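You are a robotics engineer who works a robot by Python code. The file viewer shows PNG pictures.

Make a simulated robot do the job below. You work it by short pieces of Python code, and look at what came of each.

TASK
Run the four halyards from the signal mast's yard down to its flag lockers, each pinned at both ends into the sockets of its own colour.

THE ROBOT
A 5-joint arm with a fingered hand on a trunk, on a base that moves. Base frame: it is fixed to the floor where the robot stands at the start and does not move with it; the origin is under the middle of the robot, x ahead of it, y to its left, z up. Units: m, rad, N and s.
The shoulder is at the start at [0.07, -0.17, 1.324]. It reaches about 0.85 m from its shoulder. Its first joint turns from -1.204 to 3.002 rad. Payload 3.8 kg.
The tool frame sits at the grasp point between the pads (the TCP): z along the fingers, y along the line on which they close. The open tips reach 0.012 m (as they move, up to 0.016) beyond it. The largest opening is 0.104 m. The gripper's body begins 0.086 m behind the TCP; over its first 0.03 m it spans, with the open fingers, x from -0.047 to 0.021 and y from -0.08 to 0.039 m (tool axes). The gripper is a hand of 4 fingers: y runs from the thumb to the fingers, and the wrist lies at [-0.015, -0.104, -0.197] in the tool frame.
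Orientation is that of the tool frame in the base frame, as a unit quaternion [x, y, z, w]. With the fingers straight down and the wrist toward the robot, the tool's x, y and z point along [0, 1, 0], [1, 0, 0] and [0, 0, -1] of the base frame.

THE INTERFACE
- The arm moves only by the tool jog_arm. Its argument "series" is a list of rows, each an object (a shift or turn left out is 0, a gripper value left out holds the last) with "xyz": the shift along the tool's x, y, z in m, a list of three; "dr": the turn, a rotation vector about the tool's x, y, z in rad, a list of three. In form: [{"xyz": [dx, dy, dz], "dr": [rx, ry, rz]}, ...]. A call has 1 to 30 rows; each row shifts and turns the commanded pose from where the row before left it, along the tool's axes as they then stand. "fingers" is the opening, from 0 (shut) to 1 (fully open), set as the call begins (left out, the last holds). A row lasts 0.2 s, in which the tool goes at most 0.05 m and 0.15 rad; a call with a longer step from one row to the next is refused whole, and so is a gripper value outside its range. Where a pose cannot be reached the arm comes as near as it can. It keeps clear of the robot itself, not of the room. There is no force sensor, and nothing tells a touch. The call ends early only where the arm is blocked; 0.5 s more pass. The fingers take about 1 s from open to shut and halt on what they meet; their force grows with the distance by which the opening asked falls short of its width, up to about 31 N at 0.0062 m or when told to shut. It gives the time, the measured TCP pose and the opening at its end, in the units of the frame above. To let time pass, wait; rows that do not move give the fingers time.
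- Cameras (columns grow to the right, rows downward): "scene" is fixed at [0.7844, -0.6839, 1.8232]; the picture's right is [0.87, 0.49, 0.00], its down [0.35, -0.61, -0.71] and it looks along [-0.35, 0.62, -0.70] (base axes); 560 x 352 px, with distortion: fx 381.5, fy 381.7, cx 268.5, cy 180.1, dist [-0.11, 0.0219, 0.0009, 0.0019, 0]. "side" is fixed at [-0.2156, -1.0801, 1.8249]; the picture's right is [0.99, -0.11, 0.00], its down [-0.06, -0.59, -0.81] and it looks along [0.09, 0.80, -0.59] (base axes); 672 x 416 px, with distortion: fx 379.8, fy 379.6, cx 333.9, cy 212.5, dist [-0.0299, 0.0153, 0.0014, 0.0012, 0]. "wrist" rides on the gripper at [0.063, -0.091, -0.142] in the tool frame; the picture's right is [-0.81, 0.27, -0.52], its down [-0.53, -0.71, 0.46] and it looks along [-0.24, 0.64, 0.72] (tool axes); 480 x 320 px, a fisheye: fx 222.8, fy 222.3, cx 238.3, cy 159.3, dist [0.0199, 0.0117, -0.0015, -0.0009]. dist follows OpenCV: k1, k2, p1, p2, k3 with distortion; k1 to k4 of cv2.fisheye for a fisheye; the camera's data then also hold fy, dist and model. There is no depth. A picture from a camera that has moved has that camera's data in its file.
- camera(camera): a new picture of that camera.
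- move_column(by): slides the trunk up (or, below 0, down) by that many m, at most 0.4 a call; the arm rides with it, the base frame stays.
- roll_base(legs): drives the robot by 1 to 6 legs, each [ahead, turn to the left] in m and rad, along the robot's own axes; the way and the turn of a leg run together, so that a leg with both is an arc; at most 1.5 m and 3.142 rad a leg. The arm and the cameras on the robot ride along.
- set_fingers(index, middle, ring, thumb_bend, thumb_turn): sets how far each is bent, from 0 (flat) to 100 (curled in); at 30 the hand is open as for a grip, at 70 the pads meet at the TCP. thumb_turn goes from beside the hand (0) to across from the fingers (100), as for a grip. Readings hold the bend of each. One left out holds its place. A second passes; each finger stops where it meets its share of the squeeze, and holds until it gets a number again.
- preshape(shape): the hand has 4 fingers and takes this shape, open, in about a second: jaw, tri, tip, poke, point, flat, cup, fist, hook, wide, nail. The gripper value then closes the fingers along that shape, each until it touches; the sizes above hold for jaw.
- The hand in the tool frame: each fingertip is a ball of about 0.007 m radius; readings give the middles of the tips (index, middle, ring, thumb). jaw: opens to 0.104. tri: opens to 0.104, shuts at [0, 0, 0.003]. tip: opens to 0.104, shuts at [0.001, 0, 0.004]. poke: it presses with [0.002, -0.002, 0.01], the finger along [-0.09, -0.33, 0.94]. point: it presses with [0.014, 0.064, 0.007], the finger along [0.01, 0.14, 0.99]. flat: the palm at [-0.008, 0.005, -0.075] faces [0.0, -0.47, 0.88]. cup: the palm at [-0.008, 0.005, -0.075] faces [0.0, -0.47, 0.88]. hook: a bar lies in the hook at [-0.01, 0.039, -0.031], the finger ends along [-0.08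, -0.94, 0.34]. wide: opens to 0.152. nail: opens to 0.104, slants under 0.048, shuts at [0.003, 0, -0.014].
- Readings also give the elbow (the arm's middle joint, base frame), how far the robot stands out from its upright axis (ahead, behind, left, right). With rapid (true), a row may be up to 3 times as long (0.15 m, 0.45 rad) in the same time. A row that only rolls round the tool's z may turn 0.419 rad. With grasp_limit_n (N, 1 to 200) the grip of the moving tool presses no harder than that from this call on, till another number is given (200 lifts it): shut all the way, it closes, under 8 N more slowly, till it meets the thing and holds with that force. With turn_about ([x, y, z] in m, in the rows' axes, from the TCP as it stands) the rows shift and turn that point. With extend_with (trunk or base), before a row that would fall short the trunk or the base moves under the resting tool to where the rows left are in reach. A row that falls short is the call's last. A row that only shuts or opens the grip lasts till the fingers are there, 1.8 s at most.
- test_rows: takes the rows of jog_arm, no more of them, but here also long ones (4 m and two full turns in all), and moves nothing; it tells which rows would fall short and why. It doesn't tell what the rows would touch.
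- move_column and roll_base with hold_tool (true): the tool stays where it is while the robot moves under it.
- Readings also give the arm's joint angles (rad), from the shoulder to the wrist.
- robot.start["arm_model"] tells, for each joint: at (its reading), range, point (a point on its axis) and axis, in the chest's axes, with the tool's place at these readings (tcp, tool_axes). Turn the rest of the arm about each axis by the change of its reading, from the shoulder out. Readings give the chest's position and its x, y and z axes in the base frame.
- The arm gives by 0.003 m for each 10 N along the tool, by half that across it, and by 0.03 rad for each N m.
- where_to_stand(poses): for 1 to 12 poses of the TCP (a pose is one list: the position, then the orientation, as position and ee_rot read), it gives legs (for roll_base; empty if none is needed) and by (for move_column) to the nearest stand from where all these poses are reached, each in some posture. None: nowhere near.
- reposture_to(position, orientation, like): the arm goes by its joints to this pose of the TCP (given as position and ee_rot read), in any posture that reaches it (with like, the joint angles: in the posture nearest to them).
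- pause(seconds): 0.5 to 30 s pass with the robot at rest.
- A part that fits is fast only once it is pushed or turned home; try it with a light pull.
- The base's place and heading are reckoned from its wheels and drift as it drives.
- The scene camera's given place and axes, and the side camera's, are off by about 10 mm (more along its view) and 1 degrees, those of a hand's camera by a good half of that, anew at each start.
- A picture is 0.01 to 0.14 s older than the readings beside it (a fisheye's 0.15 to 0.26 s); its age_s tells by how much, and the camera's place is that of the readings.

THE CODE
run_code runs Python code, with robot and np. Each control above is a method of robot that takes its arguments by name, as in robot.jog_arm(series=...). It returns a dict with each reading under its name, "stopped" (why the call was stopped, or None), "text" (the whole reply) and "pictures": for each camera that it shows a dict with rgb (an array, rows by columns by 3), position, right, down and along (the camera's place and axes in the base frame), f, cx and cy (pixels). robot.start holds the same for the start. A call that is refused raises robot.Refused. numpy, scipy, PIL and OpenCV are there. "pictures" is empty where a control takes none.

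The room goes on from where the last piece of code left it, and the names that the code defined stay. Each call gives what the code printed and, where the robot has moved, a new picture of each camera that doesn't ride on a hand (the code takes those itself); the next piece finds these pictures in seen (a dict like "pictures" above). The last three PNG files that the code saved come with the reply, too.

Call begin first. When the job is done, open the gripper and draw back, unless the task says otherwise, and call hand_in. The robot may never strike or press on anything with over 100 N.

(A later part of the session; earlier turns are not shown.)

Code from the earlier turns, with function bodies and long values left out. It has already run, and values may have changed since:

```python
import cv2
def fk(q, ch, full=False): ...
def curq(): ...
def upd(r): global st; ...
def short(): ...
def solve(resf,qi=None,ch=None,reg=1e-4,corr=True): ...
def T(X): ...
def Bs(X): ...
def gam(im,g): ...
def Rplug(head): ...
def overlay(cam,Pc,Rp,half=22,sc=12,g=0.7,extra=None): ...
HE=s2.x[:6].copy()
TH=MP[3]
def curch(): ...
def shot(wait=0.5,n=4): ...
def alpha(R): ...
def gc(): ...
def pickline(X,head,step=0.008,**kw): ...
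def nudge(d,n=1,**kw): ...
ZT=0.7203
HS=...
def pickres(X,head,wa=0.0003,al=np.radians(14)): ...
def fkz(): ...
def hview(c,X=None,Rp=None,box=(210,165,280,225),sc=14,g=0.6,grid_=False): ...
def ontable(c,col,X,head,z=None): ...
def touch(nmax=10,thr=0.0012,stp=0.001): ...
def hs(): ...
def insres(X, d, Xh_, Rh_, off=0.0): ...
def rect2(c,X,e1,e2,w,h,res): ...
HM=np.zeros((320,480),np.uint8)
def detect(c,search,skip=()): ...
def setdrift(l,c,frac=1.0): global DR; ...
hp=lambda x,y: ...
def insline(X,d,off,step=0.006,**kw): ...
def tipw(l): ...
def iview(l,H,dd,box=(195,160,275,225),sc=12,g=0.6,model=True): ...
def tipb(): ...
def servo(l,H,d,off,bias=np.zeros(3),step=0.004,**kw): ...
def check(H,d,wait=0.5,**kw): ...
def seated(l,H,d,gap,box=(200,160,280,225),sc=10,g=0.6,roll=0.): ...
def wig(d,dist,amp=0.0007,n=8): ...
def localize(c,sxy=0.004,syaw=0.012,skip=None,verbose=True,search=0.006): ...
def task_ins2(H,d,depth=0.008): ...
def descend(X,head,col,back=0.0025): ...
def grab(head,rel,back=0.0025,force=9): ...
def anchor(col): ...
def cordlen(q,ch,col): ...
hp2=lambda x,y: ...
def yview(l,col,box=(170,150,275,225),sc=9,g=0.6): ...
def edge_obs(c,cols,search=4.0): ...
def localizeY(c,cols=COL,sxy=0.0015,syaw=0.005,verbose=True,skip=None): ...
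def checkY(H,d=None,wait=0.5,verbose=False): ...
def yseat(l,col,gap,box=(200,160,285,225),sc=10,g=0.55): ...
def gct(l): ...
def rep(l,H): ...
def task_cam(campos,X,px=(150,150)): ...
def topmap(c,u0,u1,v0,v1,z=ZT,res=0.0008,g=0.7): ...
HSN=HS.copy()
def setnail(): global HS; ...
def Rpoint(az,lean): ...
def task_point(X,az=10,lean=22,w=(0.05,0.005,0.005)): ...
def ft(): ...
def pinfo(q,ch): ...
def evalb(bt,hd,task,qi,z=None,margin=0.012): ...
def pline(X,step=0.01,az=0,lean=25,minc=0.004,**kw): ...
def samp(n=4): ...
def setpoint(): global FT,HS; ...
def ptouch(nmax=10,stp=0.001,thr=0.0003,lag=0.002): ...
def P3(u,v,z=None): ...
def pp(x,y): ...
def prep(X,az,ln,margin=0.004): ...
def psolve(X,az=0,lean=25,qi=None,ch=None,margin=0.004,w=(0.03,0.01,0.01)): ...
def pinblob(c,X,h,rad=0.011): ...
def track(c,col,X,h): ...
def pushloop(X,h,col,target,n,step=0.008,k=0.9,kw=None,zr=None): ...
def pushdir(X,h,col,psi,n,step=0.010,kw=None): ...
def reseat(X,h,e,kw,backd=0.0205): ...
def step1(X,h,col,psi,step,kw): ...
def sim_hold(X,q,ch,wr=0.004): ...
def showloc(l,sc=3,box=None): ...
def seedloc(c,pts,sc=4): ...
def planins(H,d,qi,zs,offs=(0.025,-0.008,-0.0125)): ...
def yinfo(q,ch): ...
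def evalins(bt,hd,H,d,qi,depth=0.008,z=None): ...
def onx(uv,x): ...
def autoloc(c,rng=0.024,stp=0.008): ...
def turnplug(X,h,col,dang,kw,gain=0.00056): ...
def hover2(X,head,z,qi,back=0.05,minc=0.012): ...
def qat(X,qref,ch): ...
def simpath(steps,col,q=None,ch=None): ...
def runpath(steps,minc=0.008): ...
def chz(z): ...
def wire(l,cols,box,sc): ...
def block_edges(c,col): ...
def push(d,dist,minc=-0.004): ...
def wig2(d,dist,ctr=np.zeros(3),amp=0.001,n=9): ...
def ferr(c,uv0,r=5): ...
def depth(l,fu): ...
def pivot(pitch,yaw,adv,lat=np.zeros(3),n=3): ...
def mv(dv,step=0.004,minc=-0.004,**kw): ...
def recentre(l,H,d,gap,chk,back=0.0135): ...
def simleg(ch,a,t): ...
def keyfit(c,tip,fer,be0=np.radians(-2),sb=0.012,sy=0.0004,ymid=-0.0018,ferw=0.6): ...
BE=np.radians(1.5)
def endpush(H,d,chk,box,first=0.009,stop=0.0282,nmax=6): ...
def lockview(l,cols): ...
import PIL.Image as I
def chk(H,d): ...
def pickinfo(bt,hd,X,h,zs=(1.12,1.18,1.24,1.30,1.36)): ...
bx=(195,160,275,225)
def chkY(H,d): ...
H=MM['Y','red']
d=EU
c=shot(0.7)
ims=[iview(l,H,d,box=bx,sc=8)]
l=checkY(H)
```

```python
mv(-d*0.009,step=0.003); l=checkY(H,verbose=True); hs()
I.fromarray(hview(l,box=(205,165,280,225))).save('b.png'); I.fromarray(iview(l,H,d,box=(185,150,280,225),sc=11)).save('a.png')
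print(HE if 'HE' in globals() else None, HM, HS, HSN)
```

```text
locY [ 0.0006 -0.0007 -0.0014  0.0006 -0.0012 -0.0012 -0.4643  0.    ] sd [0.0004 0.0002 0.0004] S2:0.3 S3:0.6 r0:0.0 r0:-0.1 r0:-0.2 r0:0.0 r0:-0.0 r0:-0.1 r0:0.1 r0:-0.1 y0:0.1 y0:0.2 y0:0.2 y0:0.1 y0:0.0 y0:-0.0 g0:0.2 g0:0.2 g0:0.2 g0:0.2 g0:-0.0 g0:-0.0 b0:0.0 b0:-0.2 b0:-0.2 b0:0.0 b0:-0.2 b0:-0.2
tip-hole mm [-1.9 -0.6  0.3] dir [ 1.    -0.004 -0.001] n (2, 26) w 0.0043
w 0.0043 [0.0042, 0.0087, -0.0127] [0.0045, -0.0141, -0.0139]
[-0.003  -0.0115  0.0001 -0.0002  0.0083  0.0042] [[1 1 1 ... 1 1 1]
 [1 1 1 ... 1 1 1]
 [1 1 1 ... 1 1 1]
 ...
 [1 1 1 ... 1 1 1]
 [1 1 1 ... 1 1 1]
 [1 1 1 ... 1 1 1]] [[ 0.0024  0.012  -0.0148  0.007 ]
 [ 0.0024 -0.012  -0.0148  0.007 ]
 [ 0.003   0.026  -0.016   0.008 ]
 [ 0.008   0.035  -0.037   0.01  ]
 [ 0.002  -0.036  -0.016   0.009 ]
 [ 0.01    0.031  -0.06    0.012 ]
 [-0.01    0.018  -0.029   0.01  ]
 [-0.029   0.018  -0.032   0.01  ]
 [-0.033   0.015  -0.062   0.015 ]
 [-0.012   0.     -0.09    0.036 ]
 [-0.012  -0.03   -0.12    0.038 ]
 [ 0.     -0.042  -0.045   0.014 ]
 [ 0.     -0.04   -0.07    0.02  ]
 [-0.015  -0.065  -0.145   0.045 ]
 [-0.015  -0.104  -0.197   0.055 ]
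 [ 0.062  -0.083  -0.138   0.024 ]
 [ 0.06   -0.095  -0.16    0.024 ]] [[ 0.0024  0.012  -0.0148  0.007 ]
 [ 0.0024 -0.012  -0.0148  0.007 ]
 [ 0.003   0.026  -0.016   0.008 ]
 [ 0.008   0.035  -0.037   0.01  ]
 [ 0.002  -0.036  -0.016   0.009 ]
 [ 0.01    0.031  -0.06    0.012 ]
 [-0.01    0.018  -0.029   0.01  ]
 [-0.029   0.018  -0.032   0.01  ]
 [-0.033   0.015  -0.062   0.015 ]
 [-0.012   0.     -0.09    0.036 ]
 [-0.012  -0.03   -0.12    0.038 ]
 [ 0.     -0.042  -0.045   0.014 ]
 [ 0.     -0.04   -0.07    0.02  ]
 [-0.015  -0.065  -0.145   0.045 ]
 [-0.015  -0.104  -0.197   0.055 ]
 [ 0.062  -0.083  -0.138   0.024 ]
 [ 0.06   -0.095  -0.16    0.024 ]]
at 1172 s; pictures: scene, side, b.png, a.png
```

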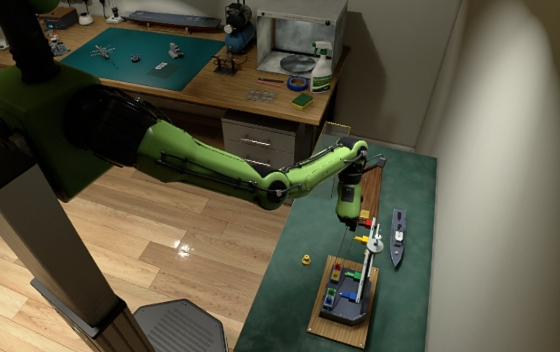

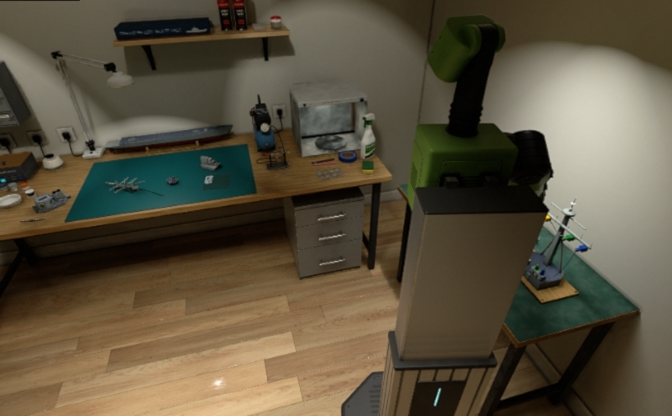

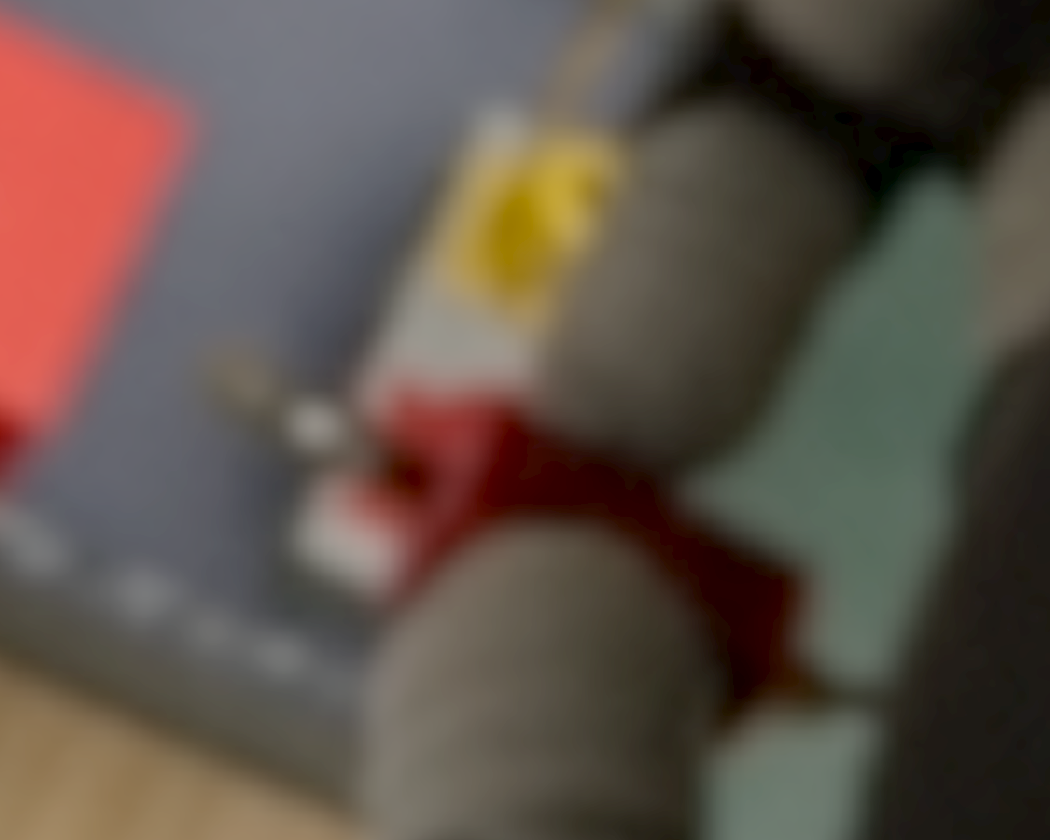

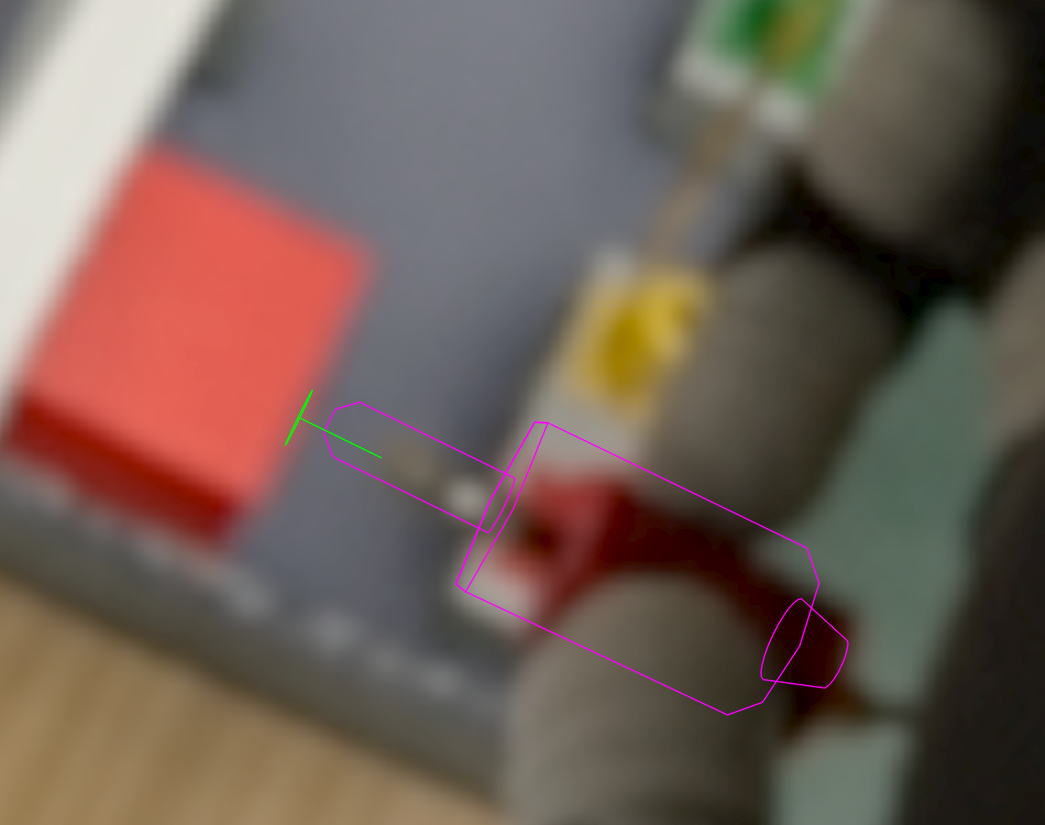

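```python
mv(-d*0.03,step=0.006,minc=0.002)
XP=Bs([0.513,-0.208,ZT+0.006]); hP=TH+np.radians(125)
qp,res=solve(pickres(XP+[0,0,0.02],hP),qi=[-0.3,0.45,1.2,-0.25,1.1]); print(qp,np.abs(res[:6]).max(),alpha(fk(qp,curch())[1]))
qc=curq()
qa=qat(Bs([0.575,-0.10,0.90]),qc+0.25*(qp-qc),curch())
qb=qat(Bs([0.535,-0.18,0.82]),qc+0.7*(qp-qc),curch())
STEPS=[('q',qa),('q',qb),('q',qp)]
simpath(STEPS,'red'); hs()
c=shot(); I.fromarray(hview(c,box=(205,165,280,225))).save('b.png')
```

```text
[-0.3286  0.4305  1.1566 -0.2238  1.0864] 4.364234295515227e-08 14.908409651793468
q [ 0.09  0.46  1.47 -1.58  2.26] end [ 0.575 -0.1    0.9  ] zmin 0.9 cord 0.158 (np.float64(0.0178), 3, 'p_yyellow')
q [-0.35  0.52  1.51 -0.78  1.56] end [ 0.535 -0.18   0.82 ] zmin 0.82 cord 0.121 (np.float64(0.04), 3, 'p_lyellow')
q [-0.33  0.43  1.16 -0.22  1.09] end [ 0.512 -0.21   0.746] zmin 0.746 cord 0.17 (np.float64(0.0182), 4, 'table')
w 0.0048 [0.0042, 0.0087, -0.0127] [0.0038, -0.0135, -0.0152]
at 1174 s; pictures: scene, side, b.png
```

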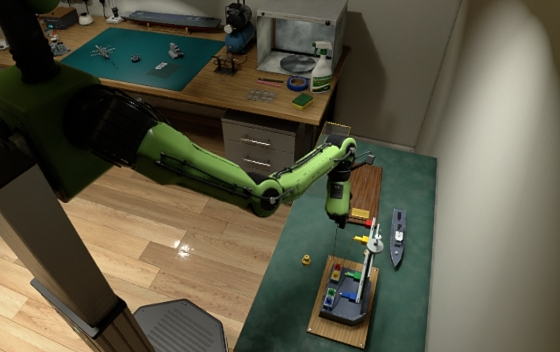

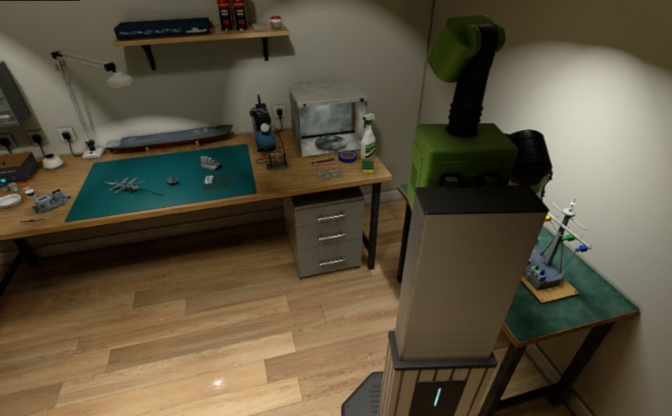

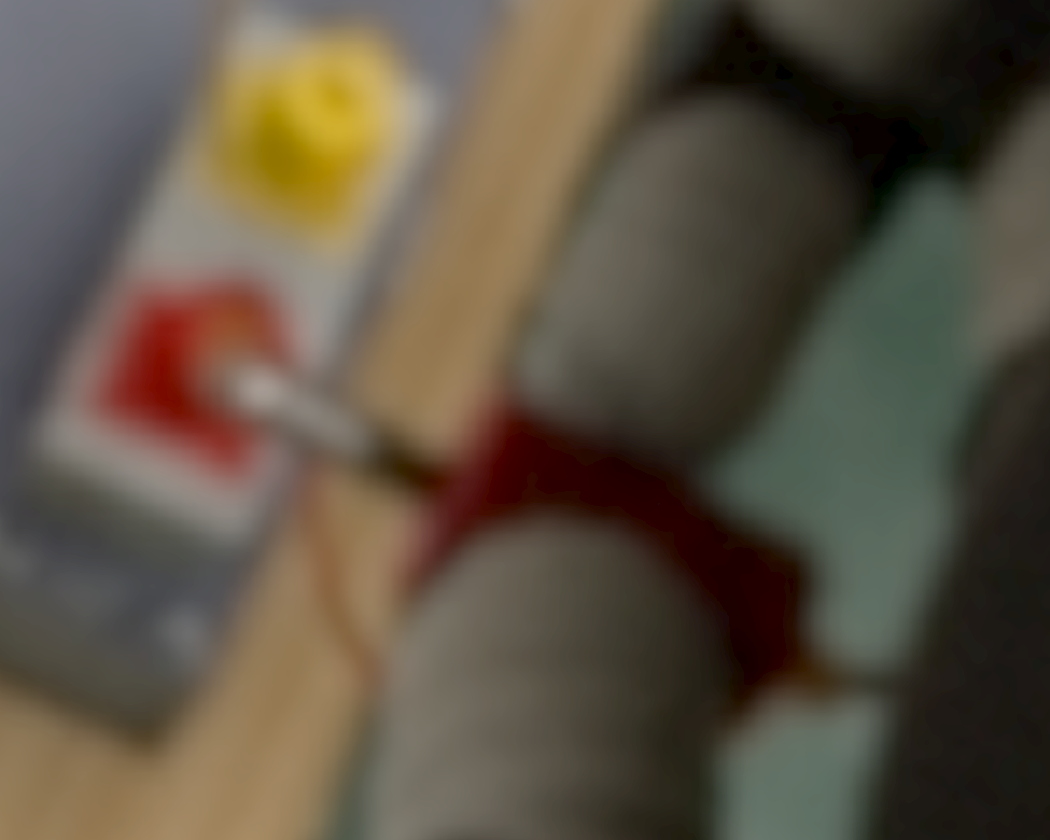

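```python
runpath(STEPS)
c=shot(); I.fromarray(hview(c,box=(205,165,280,225))).save('b.png'); I.fromarray(cv2.resize(gam(c['rgb'],0.7),None,fx=2,fy=2)).save('a.png'); print(T(gc()))
```

```text
w 0.0051 [0.0037, 0.0088, -0.0124] [0.0032, -0.0119, -0.0149]
w 0.0051 [0.0037, 0.0088, -0.0124] [0.0032, -0.0119, -0.0149]
w 0.0051 [0.0037, 0.0088, -0.0124] [0.0032, -0.0119, -0.0149]
[ 0.5135 -0.2103  0.7458]
at 1181 s; pictures: scene, side, b.png, a.png
```

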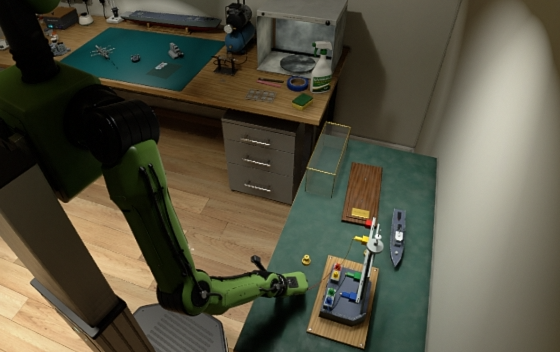

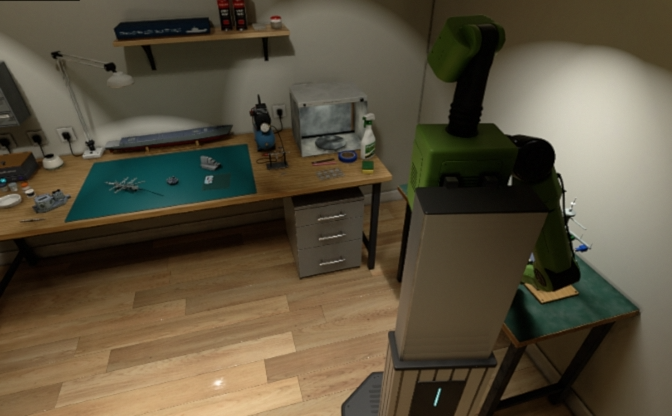

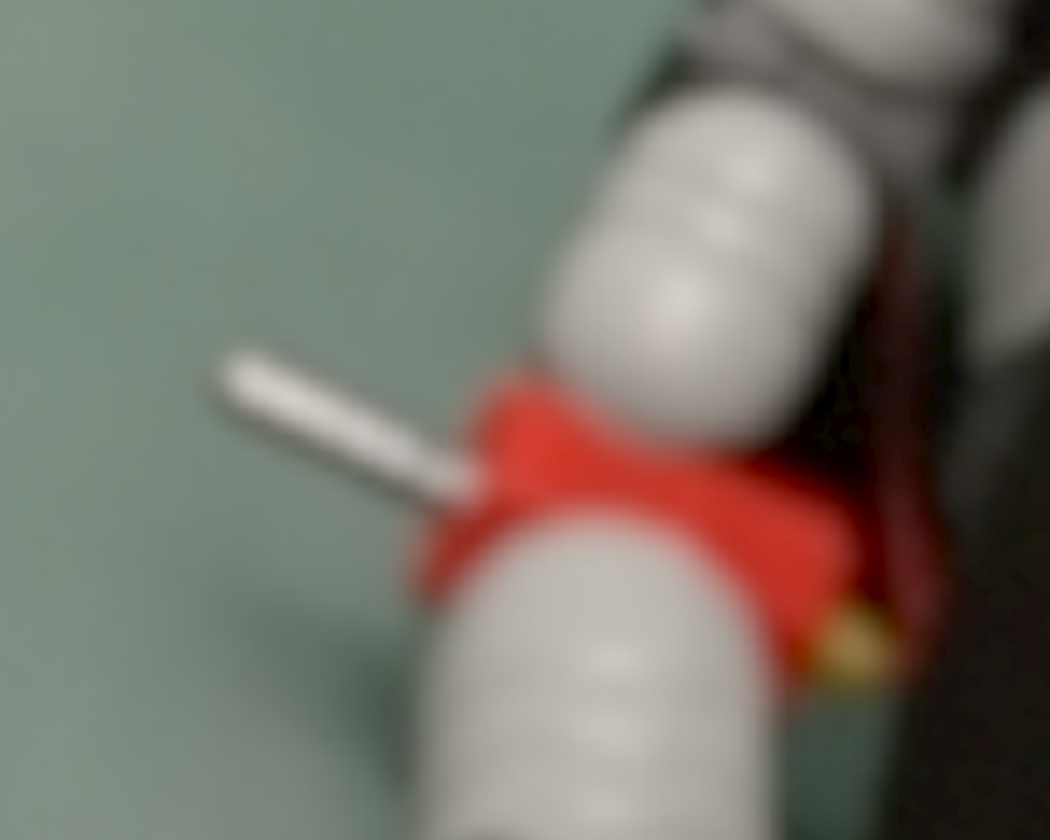

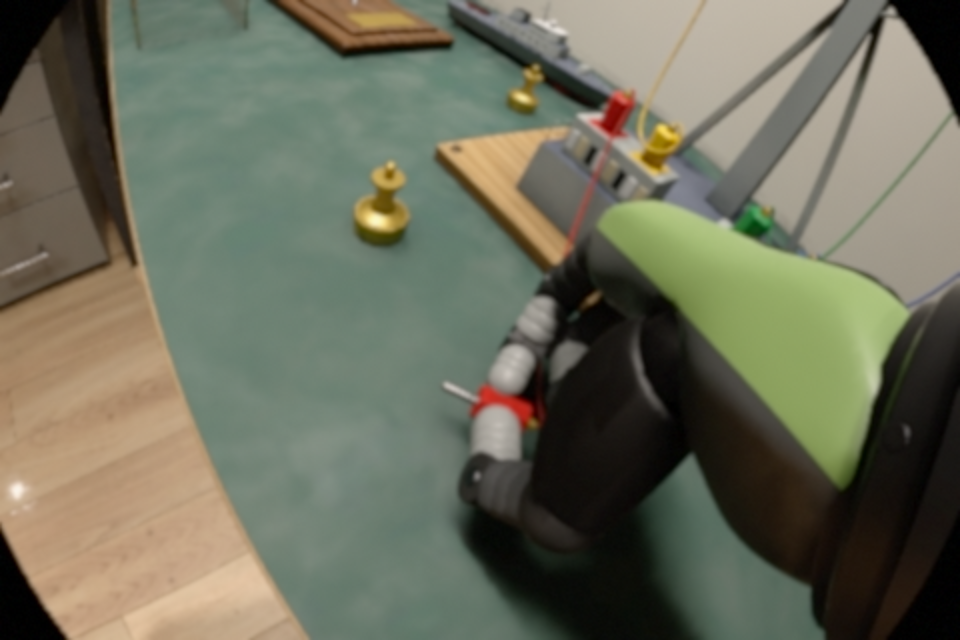

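```python
g=gc(); g[2]=ZT+0.0095
pickline(g,hP,0.004)
upd(robot.jog_arm(series=[{}],fingers=0.17)); upd(robot.jog_arm(series=[{}],fingers=0.26))
g=gc(); g[2]=ZT+0.0135; pickline(g,hP,0.004)
c=shot(0.6); X2,h2=ontable(c,'red',gc()*[1,1,0]+[0,0,ZT+0.006],hP); rel=Rplug(hP).T@(X2-gc()); print(T(X2),np.degrees(h2-TH),rel)
I.fromarray(overlay(c,X2,Rplug(h2),35,10,g=0.6)).save('a.png')
```

```text
[ 0.5135 -0.2117  0.7263] 125.24510503034456 [-0.0023  0.0011 -0.0066]
at 1185 s; pictures: scene, side, a.png
```

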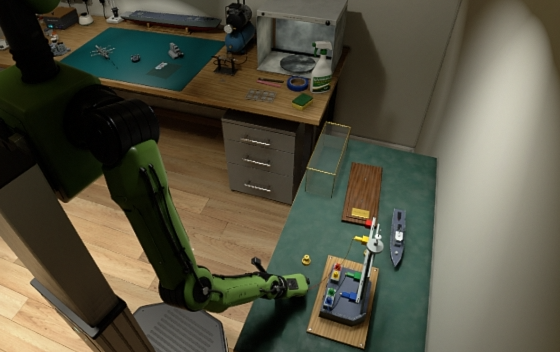

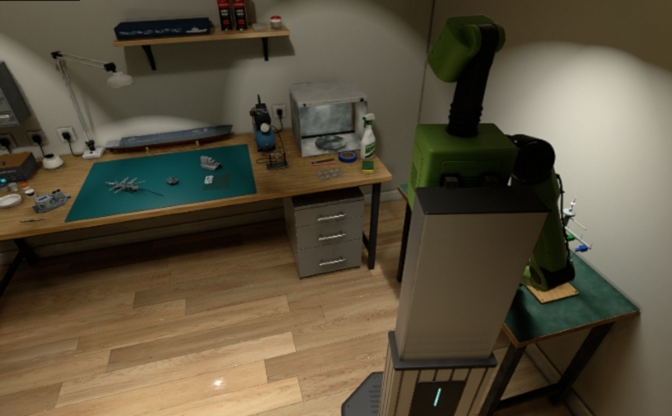

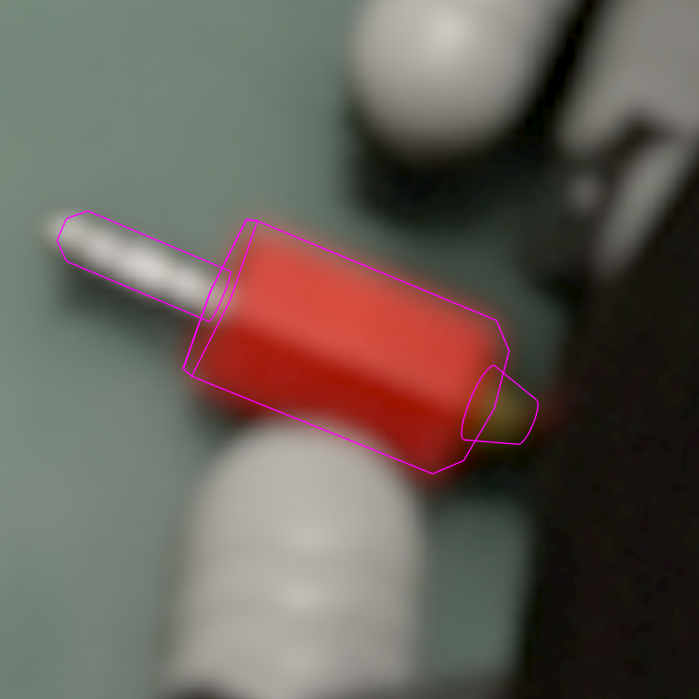

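```python
head=TH+np.radians(126)
g=gc()+Rplug(head)@[rel[0]-0.0030,rel[1]*0.6,0]; g[2]=ZT+0.0125
pickline(g,head,0.004)
c=shot(0.6); X2,h2=ontable(c,'red',X2,h2); rel=Rplug(head).T@(X2-gc()); print(T(X2),np.degrees(h2-TH),rel)
g=gc()+Rplug(head)@[rel[0]-0.0030,rel[1]*0.6,0]; g[2]=ZT+0.0105
pickline(g,head,0.004,fingers=0.21)
dd=touch(8,thr=0.0016)
nudge([0,0,dd-0.0003]); print(gc(),fkz())
c0=shot()
upd(robot.jog_arm(series=[{}],fingers=0.0,grasp_limit_n=9)); hs()
ca=shot(1.0); hs()
nudge([0,0,0.016],4); cb=shot(); hs()
I.fromarray(np.hstack([cv2.resize(hview(x),None,fx=0.6,fy=0.6) for x in (c0,ca,cb)])).save('a.png')
I.fromarray(hview(cb,box=(205,165,280,225))).save('b.png'); short()
```

```text
[ 0.5138 -0.2116  0.7263] 125.97531154591582 [ 0.0023 -0.0005 -0.0075]
0 0.7301 0.7304 -0.0002 | 1 0.7291 0.7286 -0.001 | 2 0.7279 0.7284 -0.0002 | 3 0.7278 0.7274 -0.0002 | 4 0.7282 0.727 0.0004 | 5 0.7274 0.727 0.0015 | 6 0.7273 0.7267 0.0021 | 
[ 0.5424 -0.1274  0.7278] [ 0.5432 -0.1278  0.728 ]
w 0.0104 [0.0041, 0.0113, -0.0136] [0.0034, -0.0156, -0.0154]
w 0.009 [0.0038, 0.0102, -0.0138] [0.002, -0.0132, -0.0157]
w 0.0067 [0.0041, 0.0085, -0.0131] [0.002, -0.0132, -0.0157]
t 1195.6 p [ 0.5431 -0.1264  0.7254] q [-0.319  0.431  1.131 -0.222  1.049] ch [ 0.1291 -0.4082  1.4207  1.5068] w 0.0067 stop None
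at 1196 s; pictures: scene, side, a.png, b.png
```

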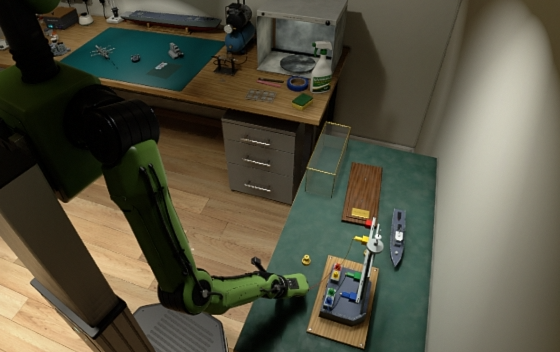

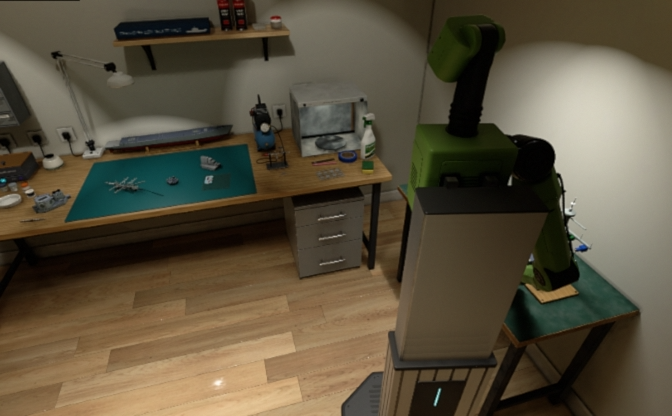

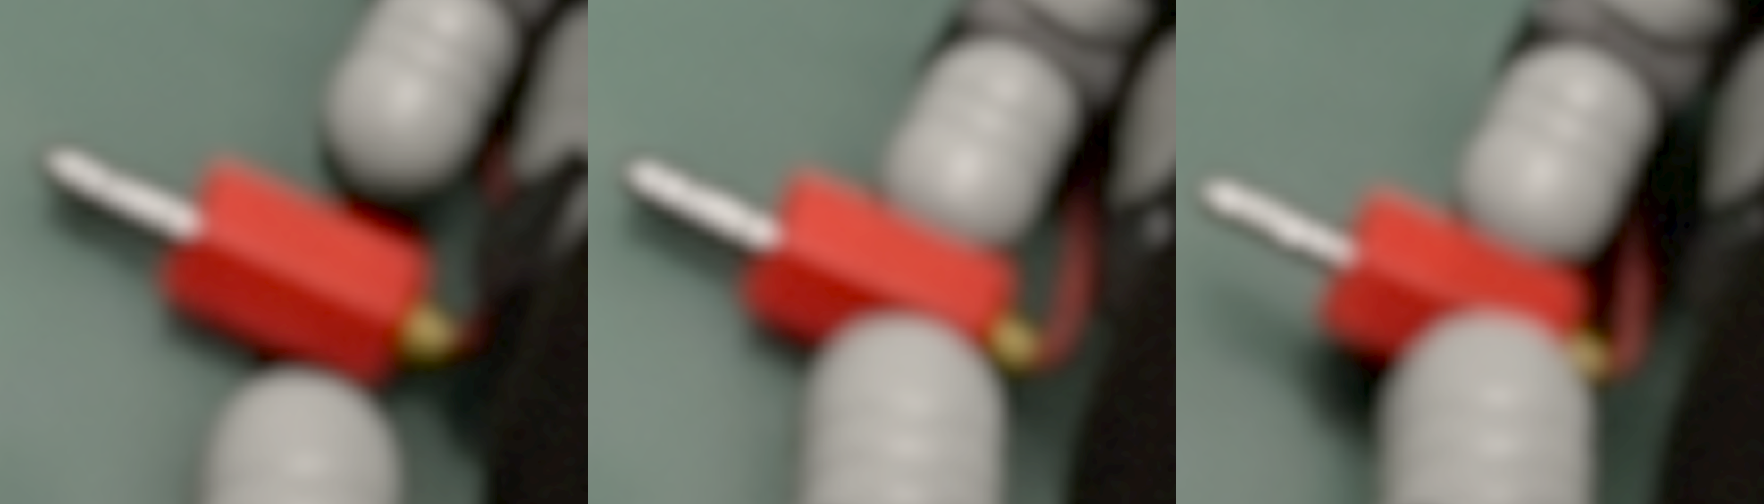

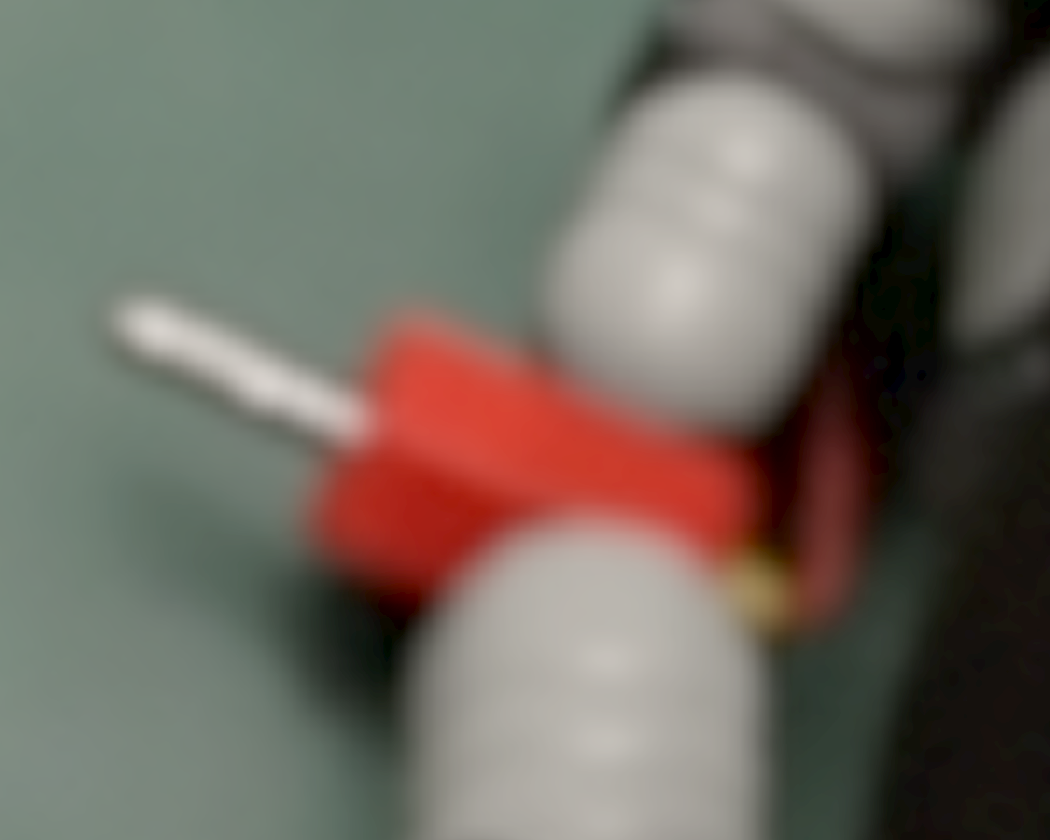

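```python
Xh,Rh=keyfit(cb,hp2(132,319),hp2(755,592),be0=BE,ymid=-0.0017)
qf,res=solve(insres(H,d,Xh,Rh,0.03),qi=[0.55,0.5,1.0,-1.9,2.6]); print(qf,np.abs(res).max())
qc=curq()
qa=qat(Bs([0.535,-0.18,0.82]),qc+0.3*(qf-qc),curch())
qb=qat(Bs([0.575,-0.095,0.90]),qc+0.75*(qf-qc),curch())
STEPS=[('q',qa),('q',qb),('q',qf)]
simpath(STEPS,'red')
runpath(STEPS); short()
l=checkY(H,wait=0.7,verbose=True)
servo(l,H,d,0.008,step=0.007,minc=0.002); l=checkY(H,verbose=True); hs()
I.fromarray(hview(l,box=(205,165,280,225))).save('b.png'); I.fromarray(iview(l,H,d,box=(175,150,275,225),sc=10)).save('a.png')
```

```text
centre [ 0.0067 -0.0016 -0.0099] al,be [15.2648  1.5014] L 0.0004 tip [ 0.0289 -0.001  -0.0039] res [ 0.   0.  -0.  -0.   0.   0.   0.2]
[ 0.4993  0.4645  1.0752 -1.8839  2.7161] 2.7885315062469374e-08
q [-0.35  0.52  1.52 -0.76  1.55] end [ 0.535 -0.18   0.82 ] zmin 0.741 cord 0.17 (np.float64(0.0129), 4, 'table')
q [ 0.07  0.45  1.49 -1.53  2.3 ] end [ 0.575 -0.095  0.9  ] zmin 0.82 cord 0.119 (np.float64(0.041), 3, 'p_lyellow')
q [ 0.5   0.46  1.08 -1.88  2.72] end [ 0.628 -0.071  0.964] zmin 0.9 cord 0.156 (np.float64(0.0176), 3, 'p_yyellow')
w 0.0062 [0.0031, 0.0091, -0.0131] [0.0027, -0.0128, -0.015]
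w 0.0062 [0.0031, 0.0091, -0.0131] [0.0027, -0.0128, -0.015]
w 0.0066 [0.0044, 0.0093, -0.014] [0.0027, -0.0128, -0.015]
t 1201.7 p [0.6318 0.0379 0.9483] q [ 0.496  0.466  1.079 -1.883  2.712] ch [ 0.1291 -0.4077  1.4207  1.5068] w 0.0066 stop None
locY [ 0.0022 -0.0012 -0.0028 -0.0001 -0.0005 -0.0001 -0.4466  0.    ] sd [0.0005 0.0003 0.0005] S2:0.9 r0:1.3 r0:2.1 r0:2.1 r0:0.3 r0:0.3 r0:0.1 r0:0.6 r0:-0.3 y0:-0.1 y0:-0.2 y0:-0.2 y0:-0.2 y0:-0.0 y0:0.1 g0:0.1 g0:0.0 g0:0.0 g0:-0.0 g0:0.0 g0:0.1 b0:-0.1 b0:-0.1 b0:-0.2 b0:-0.3 b0:-0.3 b0:-0.2
tip-hole mm [-28.8   0.5   0.1] dir [ 1.     0.001 -0.003] n (1, 26) w 0.007
locY [ 0.0005 -0.0012 -0.0014 -0.0002 -0.0013 -0.0013 -0.4406  0.    ] sd [0.0005 0.0002 0.0005] S2:0.6 S3:0.8 r0:-0.2 r0:-0.1 r0:0.3 r0:0.0 r0:0.2 r0:0.2 r0:0.4 r0:-0.3 y0:0.1 y0:0.2 y0:0.0 y0:-0.2 y0:-0.2 y0:-0.0 g0:0.1 g0:0.1 g0:0.1 g0:0.1 g0:0.1 g0:0.1 b0:-0.0 b0:-0.2 b0:-0.2 b0:-0.2 b0:-0.2 b0:-0.2
tip-hole mm [-8.3 -0.  -0.5] dir [ 1.     0.004 -0.001] n (2, 26) w 0.0067
w 0.0067 [0.0027, 0.0092, -0.0125] [0.0026, -0.0123, -0.015]
at 1205 s; pictures: scene, side, b.png, a.png
```

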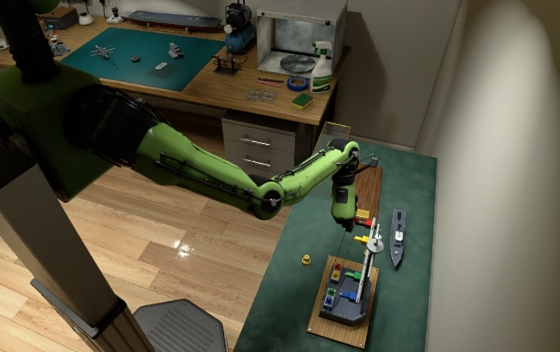

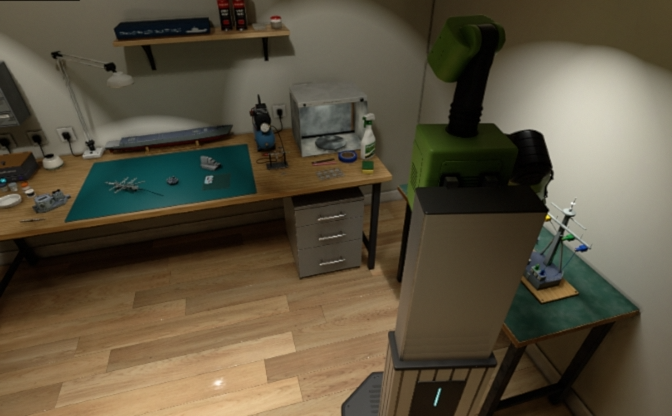

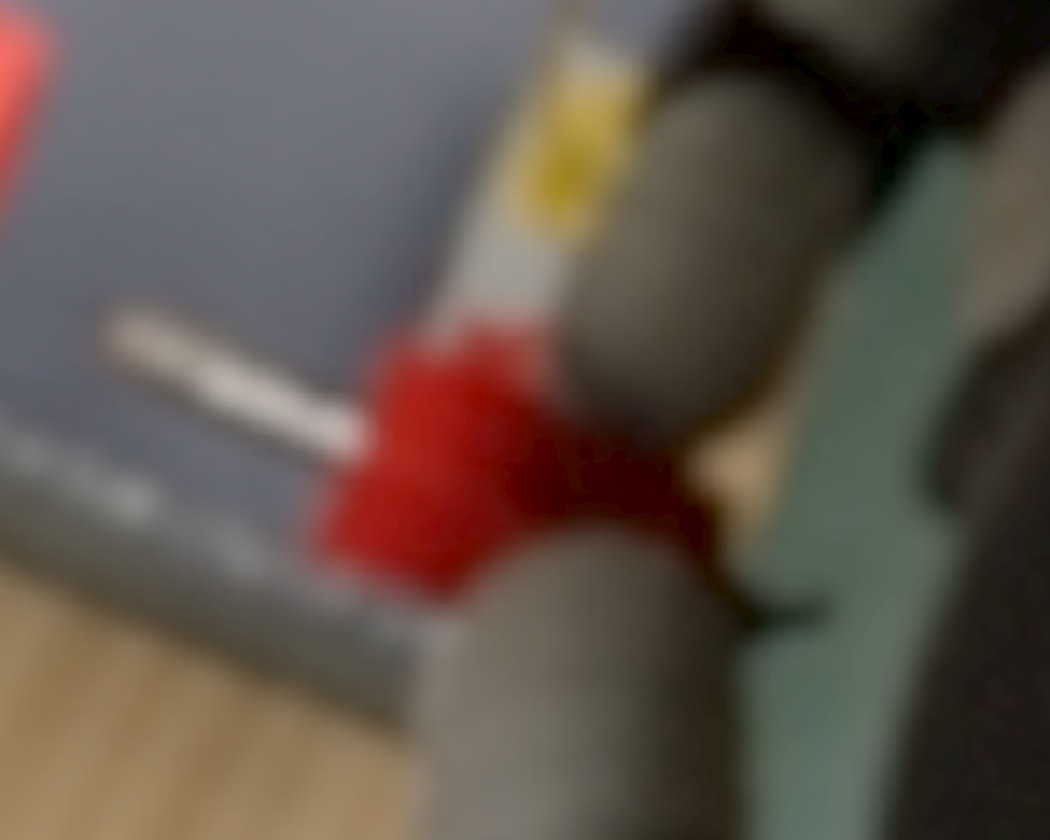

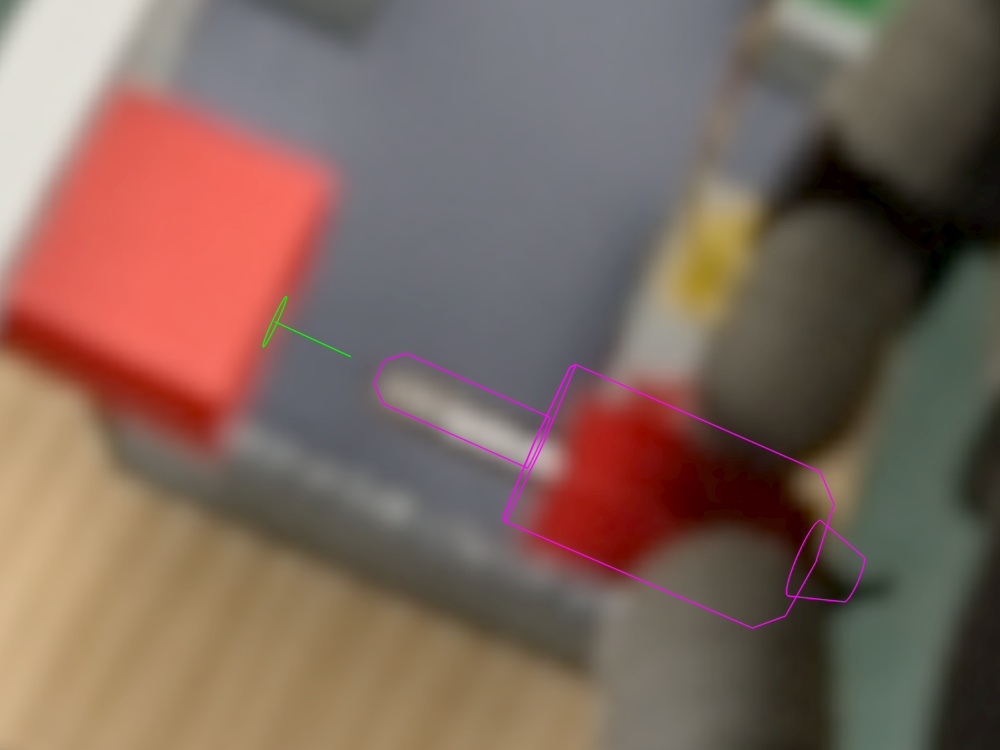

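```python
Xh,Rh=keyfit(l,hp2(127,333),hp2(748,606),be0=BE,ymid=-0.0017)
l=checkY(H)
servo(l,H,d,0.004,minc=0.002); l=checkY(H)
servo(l,H,d,0.002,minc=0.002); l=checkY(H)
for i in range(2):
    t_,_=tipw(l); e=T(t_-H)
    if np.hypot(*e[1:])<0.0005: break
    servo(l,H,d,0.002,minc=0.002); l=checkY(H)
ray=tipw(l)[0]-l['position']; ray/=np.linalg.norm(ray); print('ray',T(ray))
ims=[iview(l,H,d,box=bx,sc=9)]
servo(l,H,d,-0.0022,step=0.002,minc=0); l=checkY(H); ims.append(iview(l,H,d,box=bx,sc=9))
I.fromarray(np.hstack(ims)).save('a.png')
```

```text
centre [ 0.0063 -0.0016 -0.0084] al,be [15.1089  1.5022] L 0.0005 tip [ 0.0285 -0.001  -0.0024] res [ 0.   0.  -0.  -0.   0.   0.   0.3]
tip-hole mm [-8.3  0.3 -1.9] dir [1.    0.003 0.002] n (2, 26) w 0.0062
tip-hole mm [-4.1 -0.8  0.2] dir [1.    0.003 0.002] n (1, 26) w 0.0062
tip-hole mm [-1.9 -0.5 -0.1] dir [ 1.    -0.006  0.001] n (1, 25) w 0.0062
tip-hole mm [-2.1  0.7 -0.2] dir [ 1.     0.003 -0.001] n (1, 26) w 0.0062
tip-hole mm [-1.3 -0.4  0.4] dir [1.    0.002 0.002] n (1, 25) w 0.0057
ray [ 0.0327 -0.2936 -0.9554]
tip-hole mm [ 1.5  0.4 -0. ] dir [ 1.    -0.001 -0.   ] n (1, 25) w 0.0064
at 1211 s; pictures: scene, side, a.png
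```

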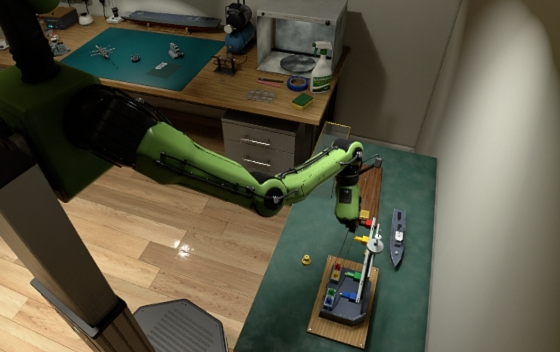

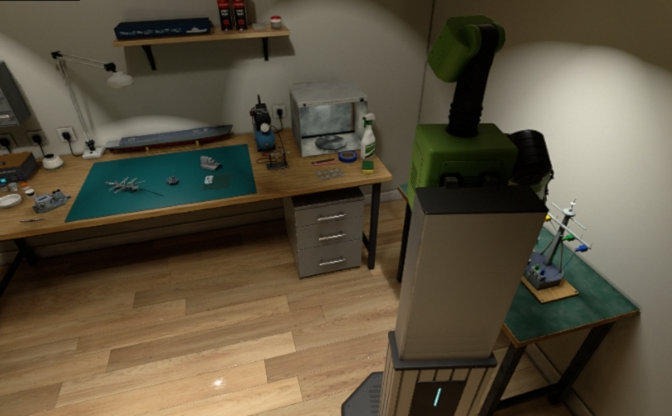

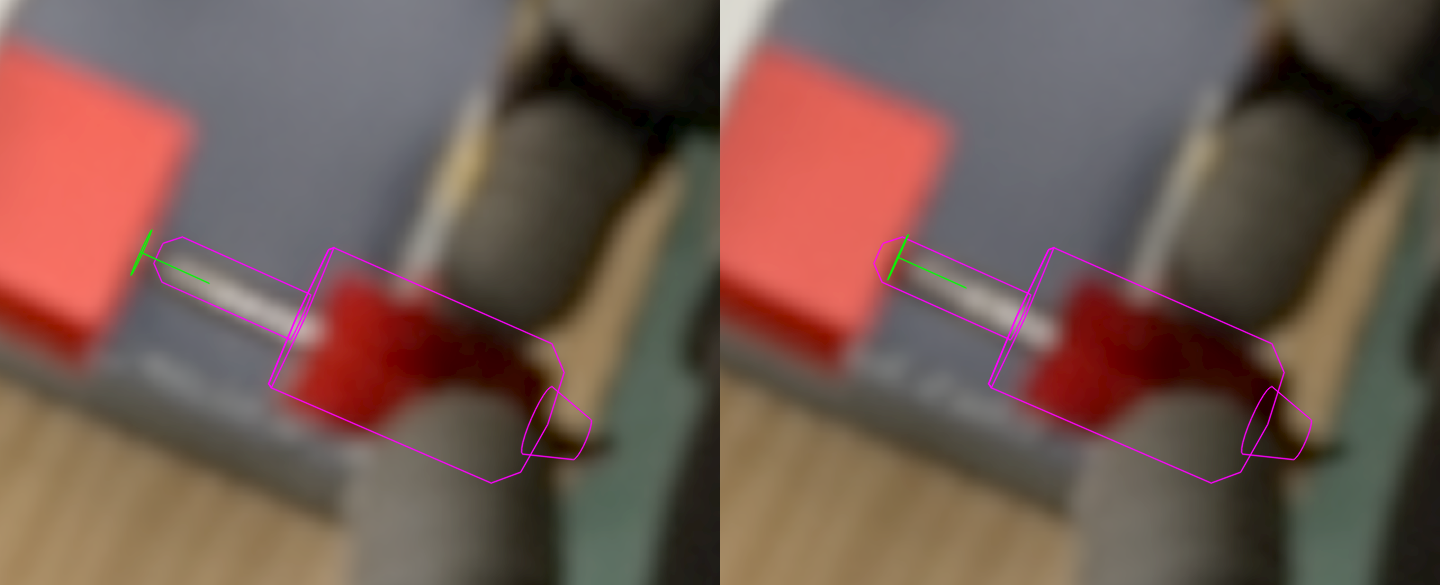

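```python
mv(-d*0.006,step=0.003); l=checkY(H); hs()
I.fromarray(hview(l,box=(205,165,280,225))).save('b.png'); I.fromarray(iview(l,H,d,box=(185,150,275,225),sc=11)).save('a.png')
```

```text
tip-hole mm [-4.   0.3 -0.6] dir [ 1.    -0.003 -0.001] n (1, 26) w 0.0064
w 0.0064 [0.0043, 0.0086, -0.014] [0.0024, -0.0131, -0.0153]
at 1213 s; pictures: scene, side, b.png, a.png
```

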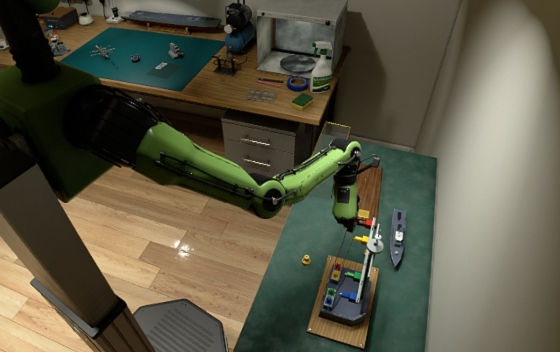

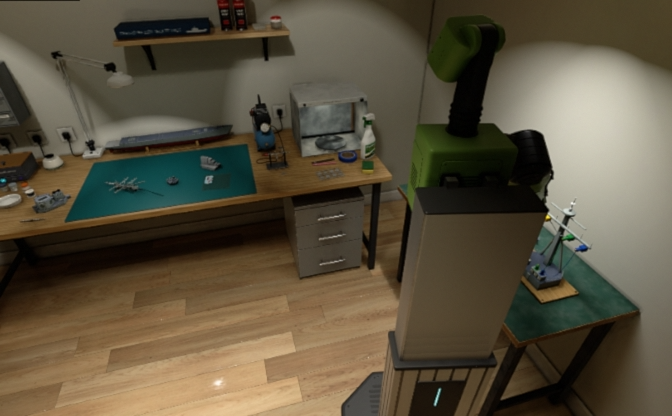

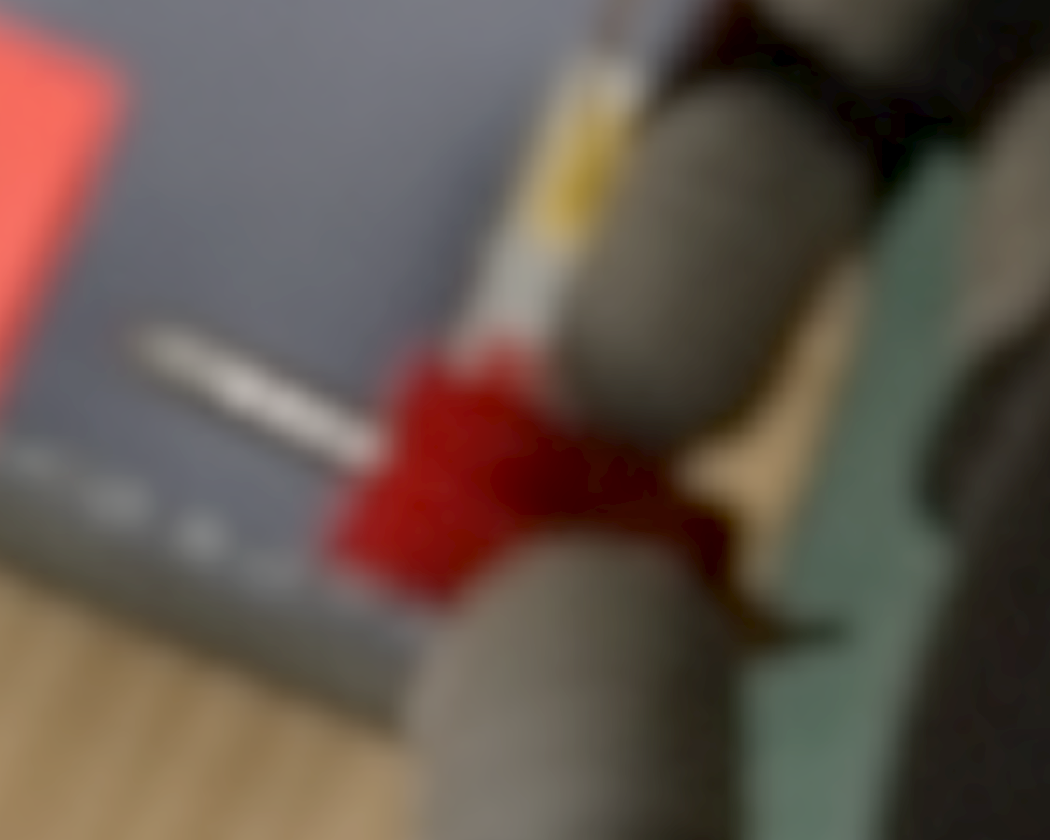

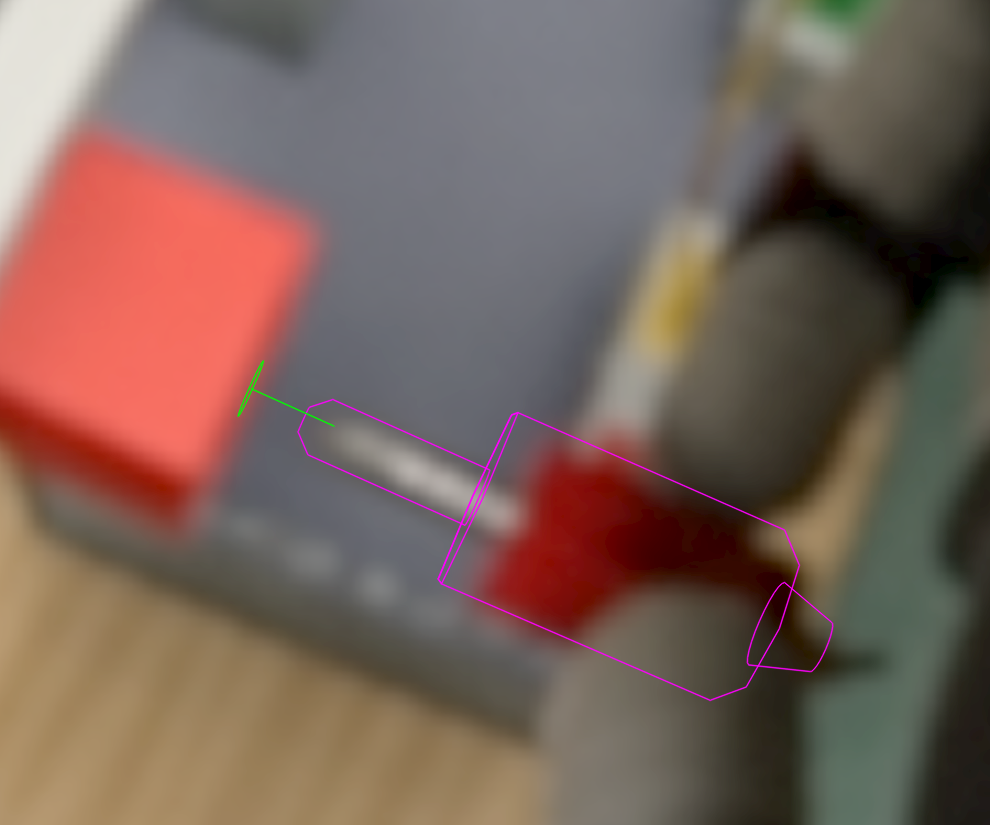

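```python
Xh,Rh=keyfit(l,hp2(149,344),hp2(765,620),be0=BE,ymid=-0.0017)
bias=ray*0.0015
Hb=H+bias
l=checkY(Hb)
servo(l,Hb,d,0.002,minc=0.002); l=checkY(Hb)
for i in range(3):
    t_,_=tipw(l); e=T(t_-Hb)
    if np.hypot(*e[1:])<0.0005: break
    servo(l,Hb,d,0.002,minc=0.002); l=checkY(Hb)
ims=[iview(l,H,d,box=bx,sc=9)]
servo(l,Hb,d,-0.0018,step=0.002,minc=0); l=checkY(Hb); ims.append(iview(l,H,d,box=bx,sc=9))
I.fromarray(np.hstack(ims)).save('a.png')
```

```text
centre [ 0.005  -0.0016 -0.0083] al,be [14.2225  1.5045] L 0.0005 tip [ 0.0273 -0.001  -0.0027] res [ 0.   0.  -0.  -0.   0.   0.   0.3]
tip-hole mm [-5.2  0.8  0.9] dir [ 1.    -0.006  0.014] n (1, 26) w 0.0064
tip-hole mm [-2.6  0.7  0.2] dir [ 1.     0.006 -0.   ] n (1, 25) w 0.0064
tip-hole mm [-2.1 -0.3 -0.2] dir [ 1.    -0.005  0.001] n (1, 25) w 0.0064
tip-hole mm [ 2.3 -0.2 -0.5] dir [ 1.    -0.009 -0.   ] n (2, 25) w 0.0067
at 1216 s; pictures: scene, side, a.png
```

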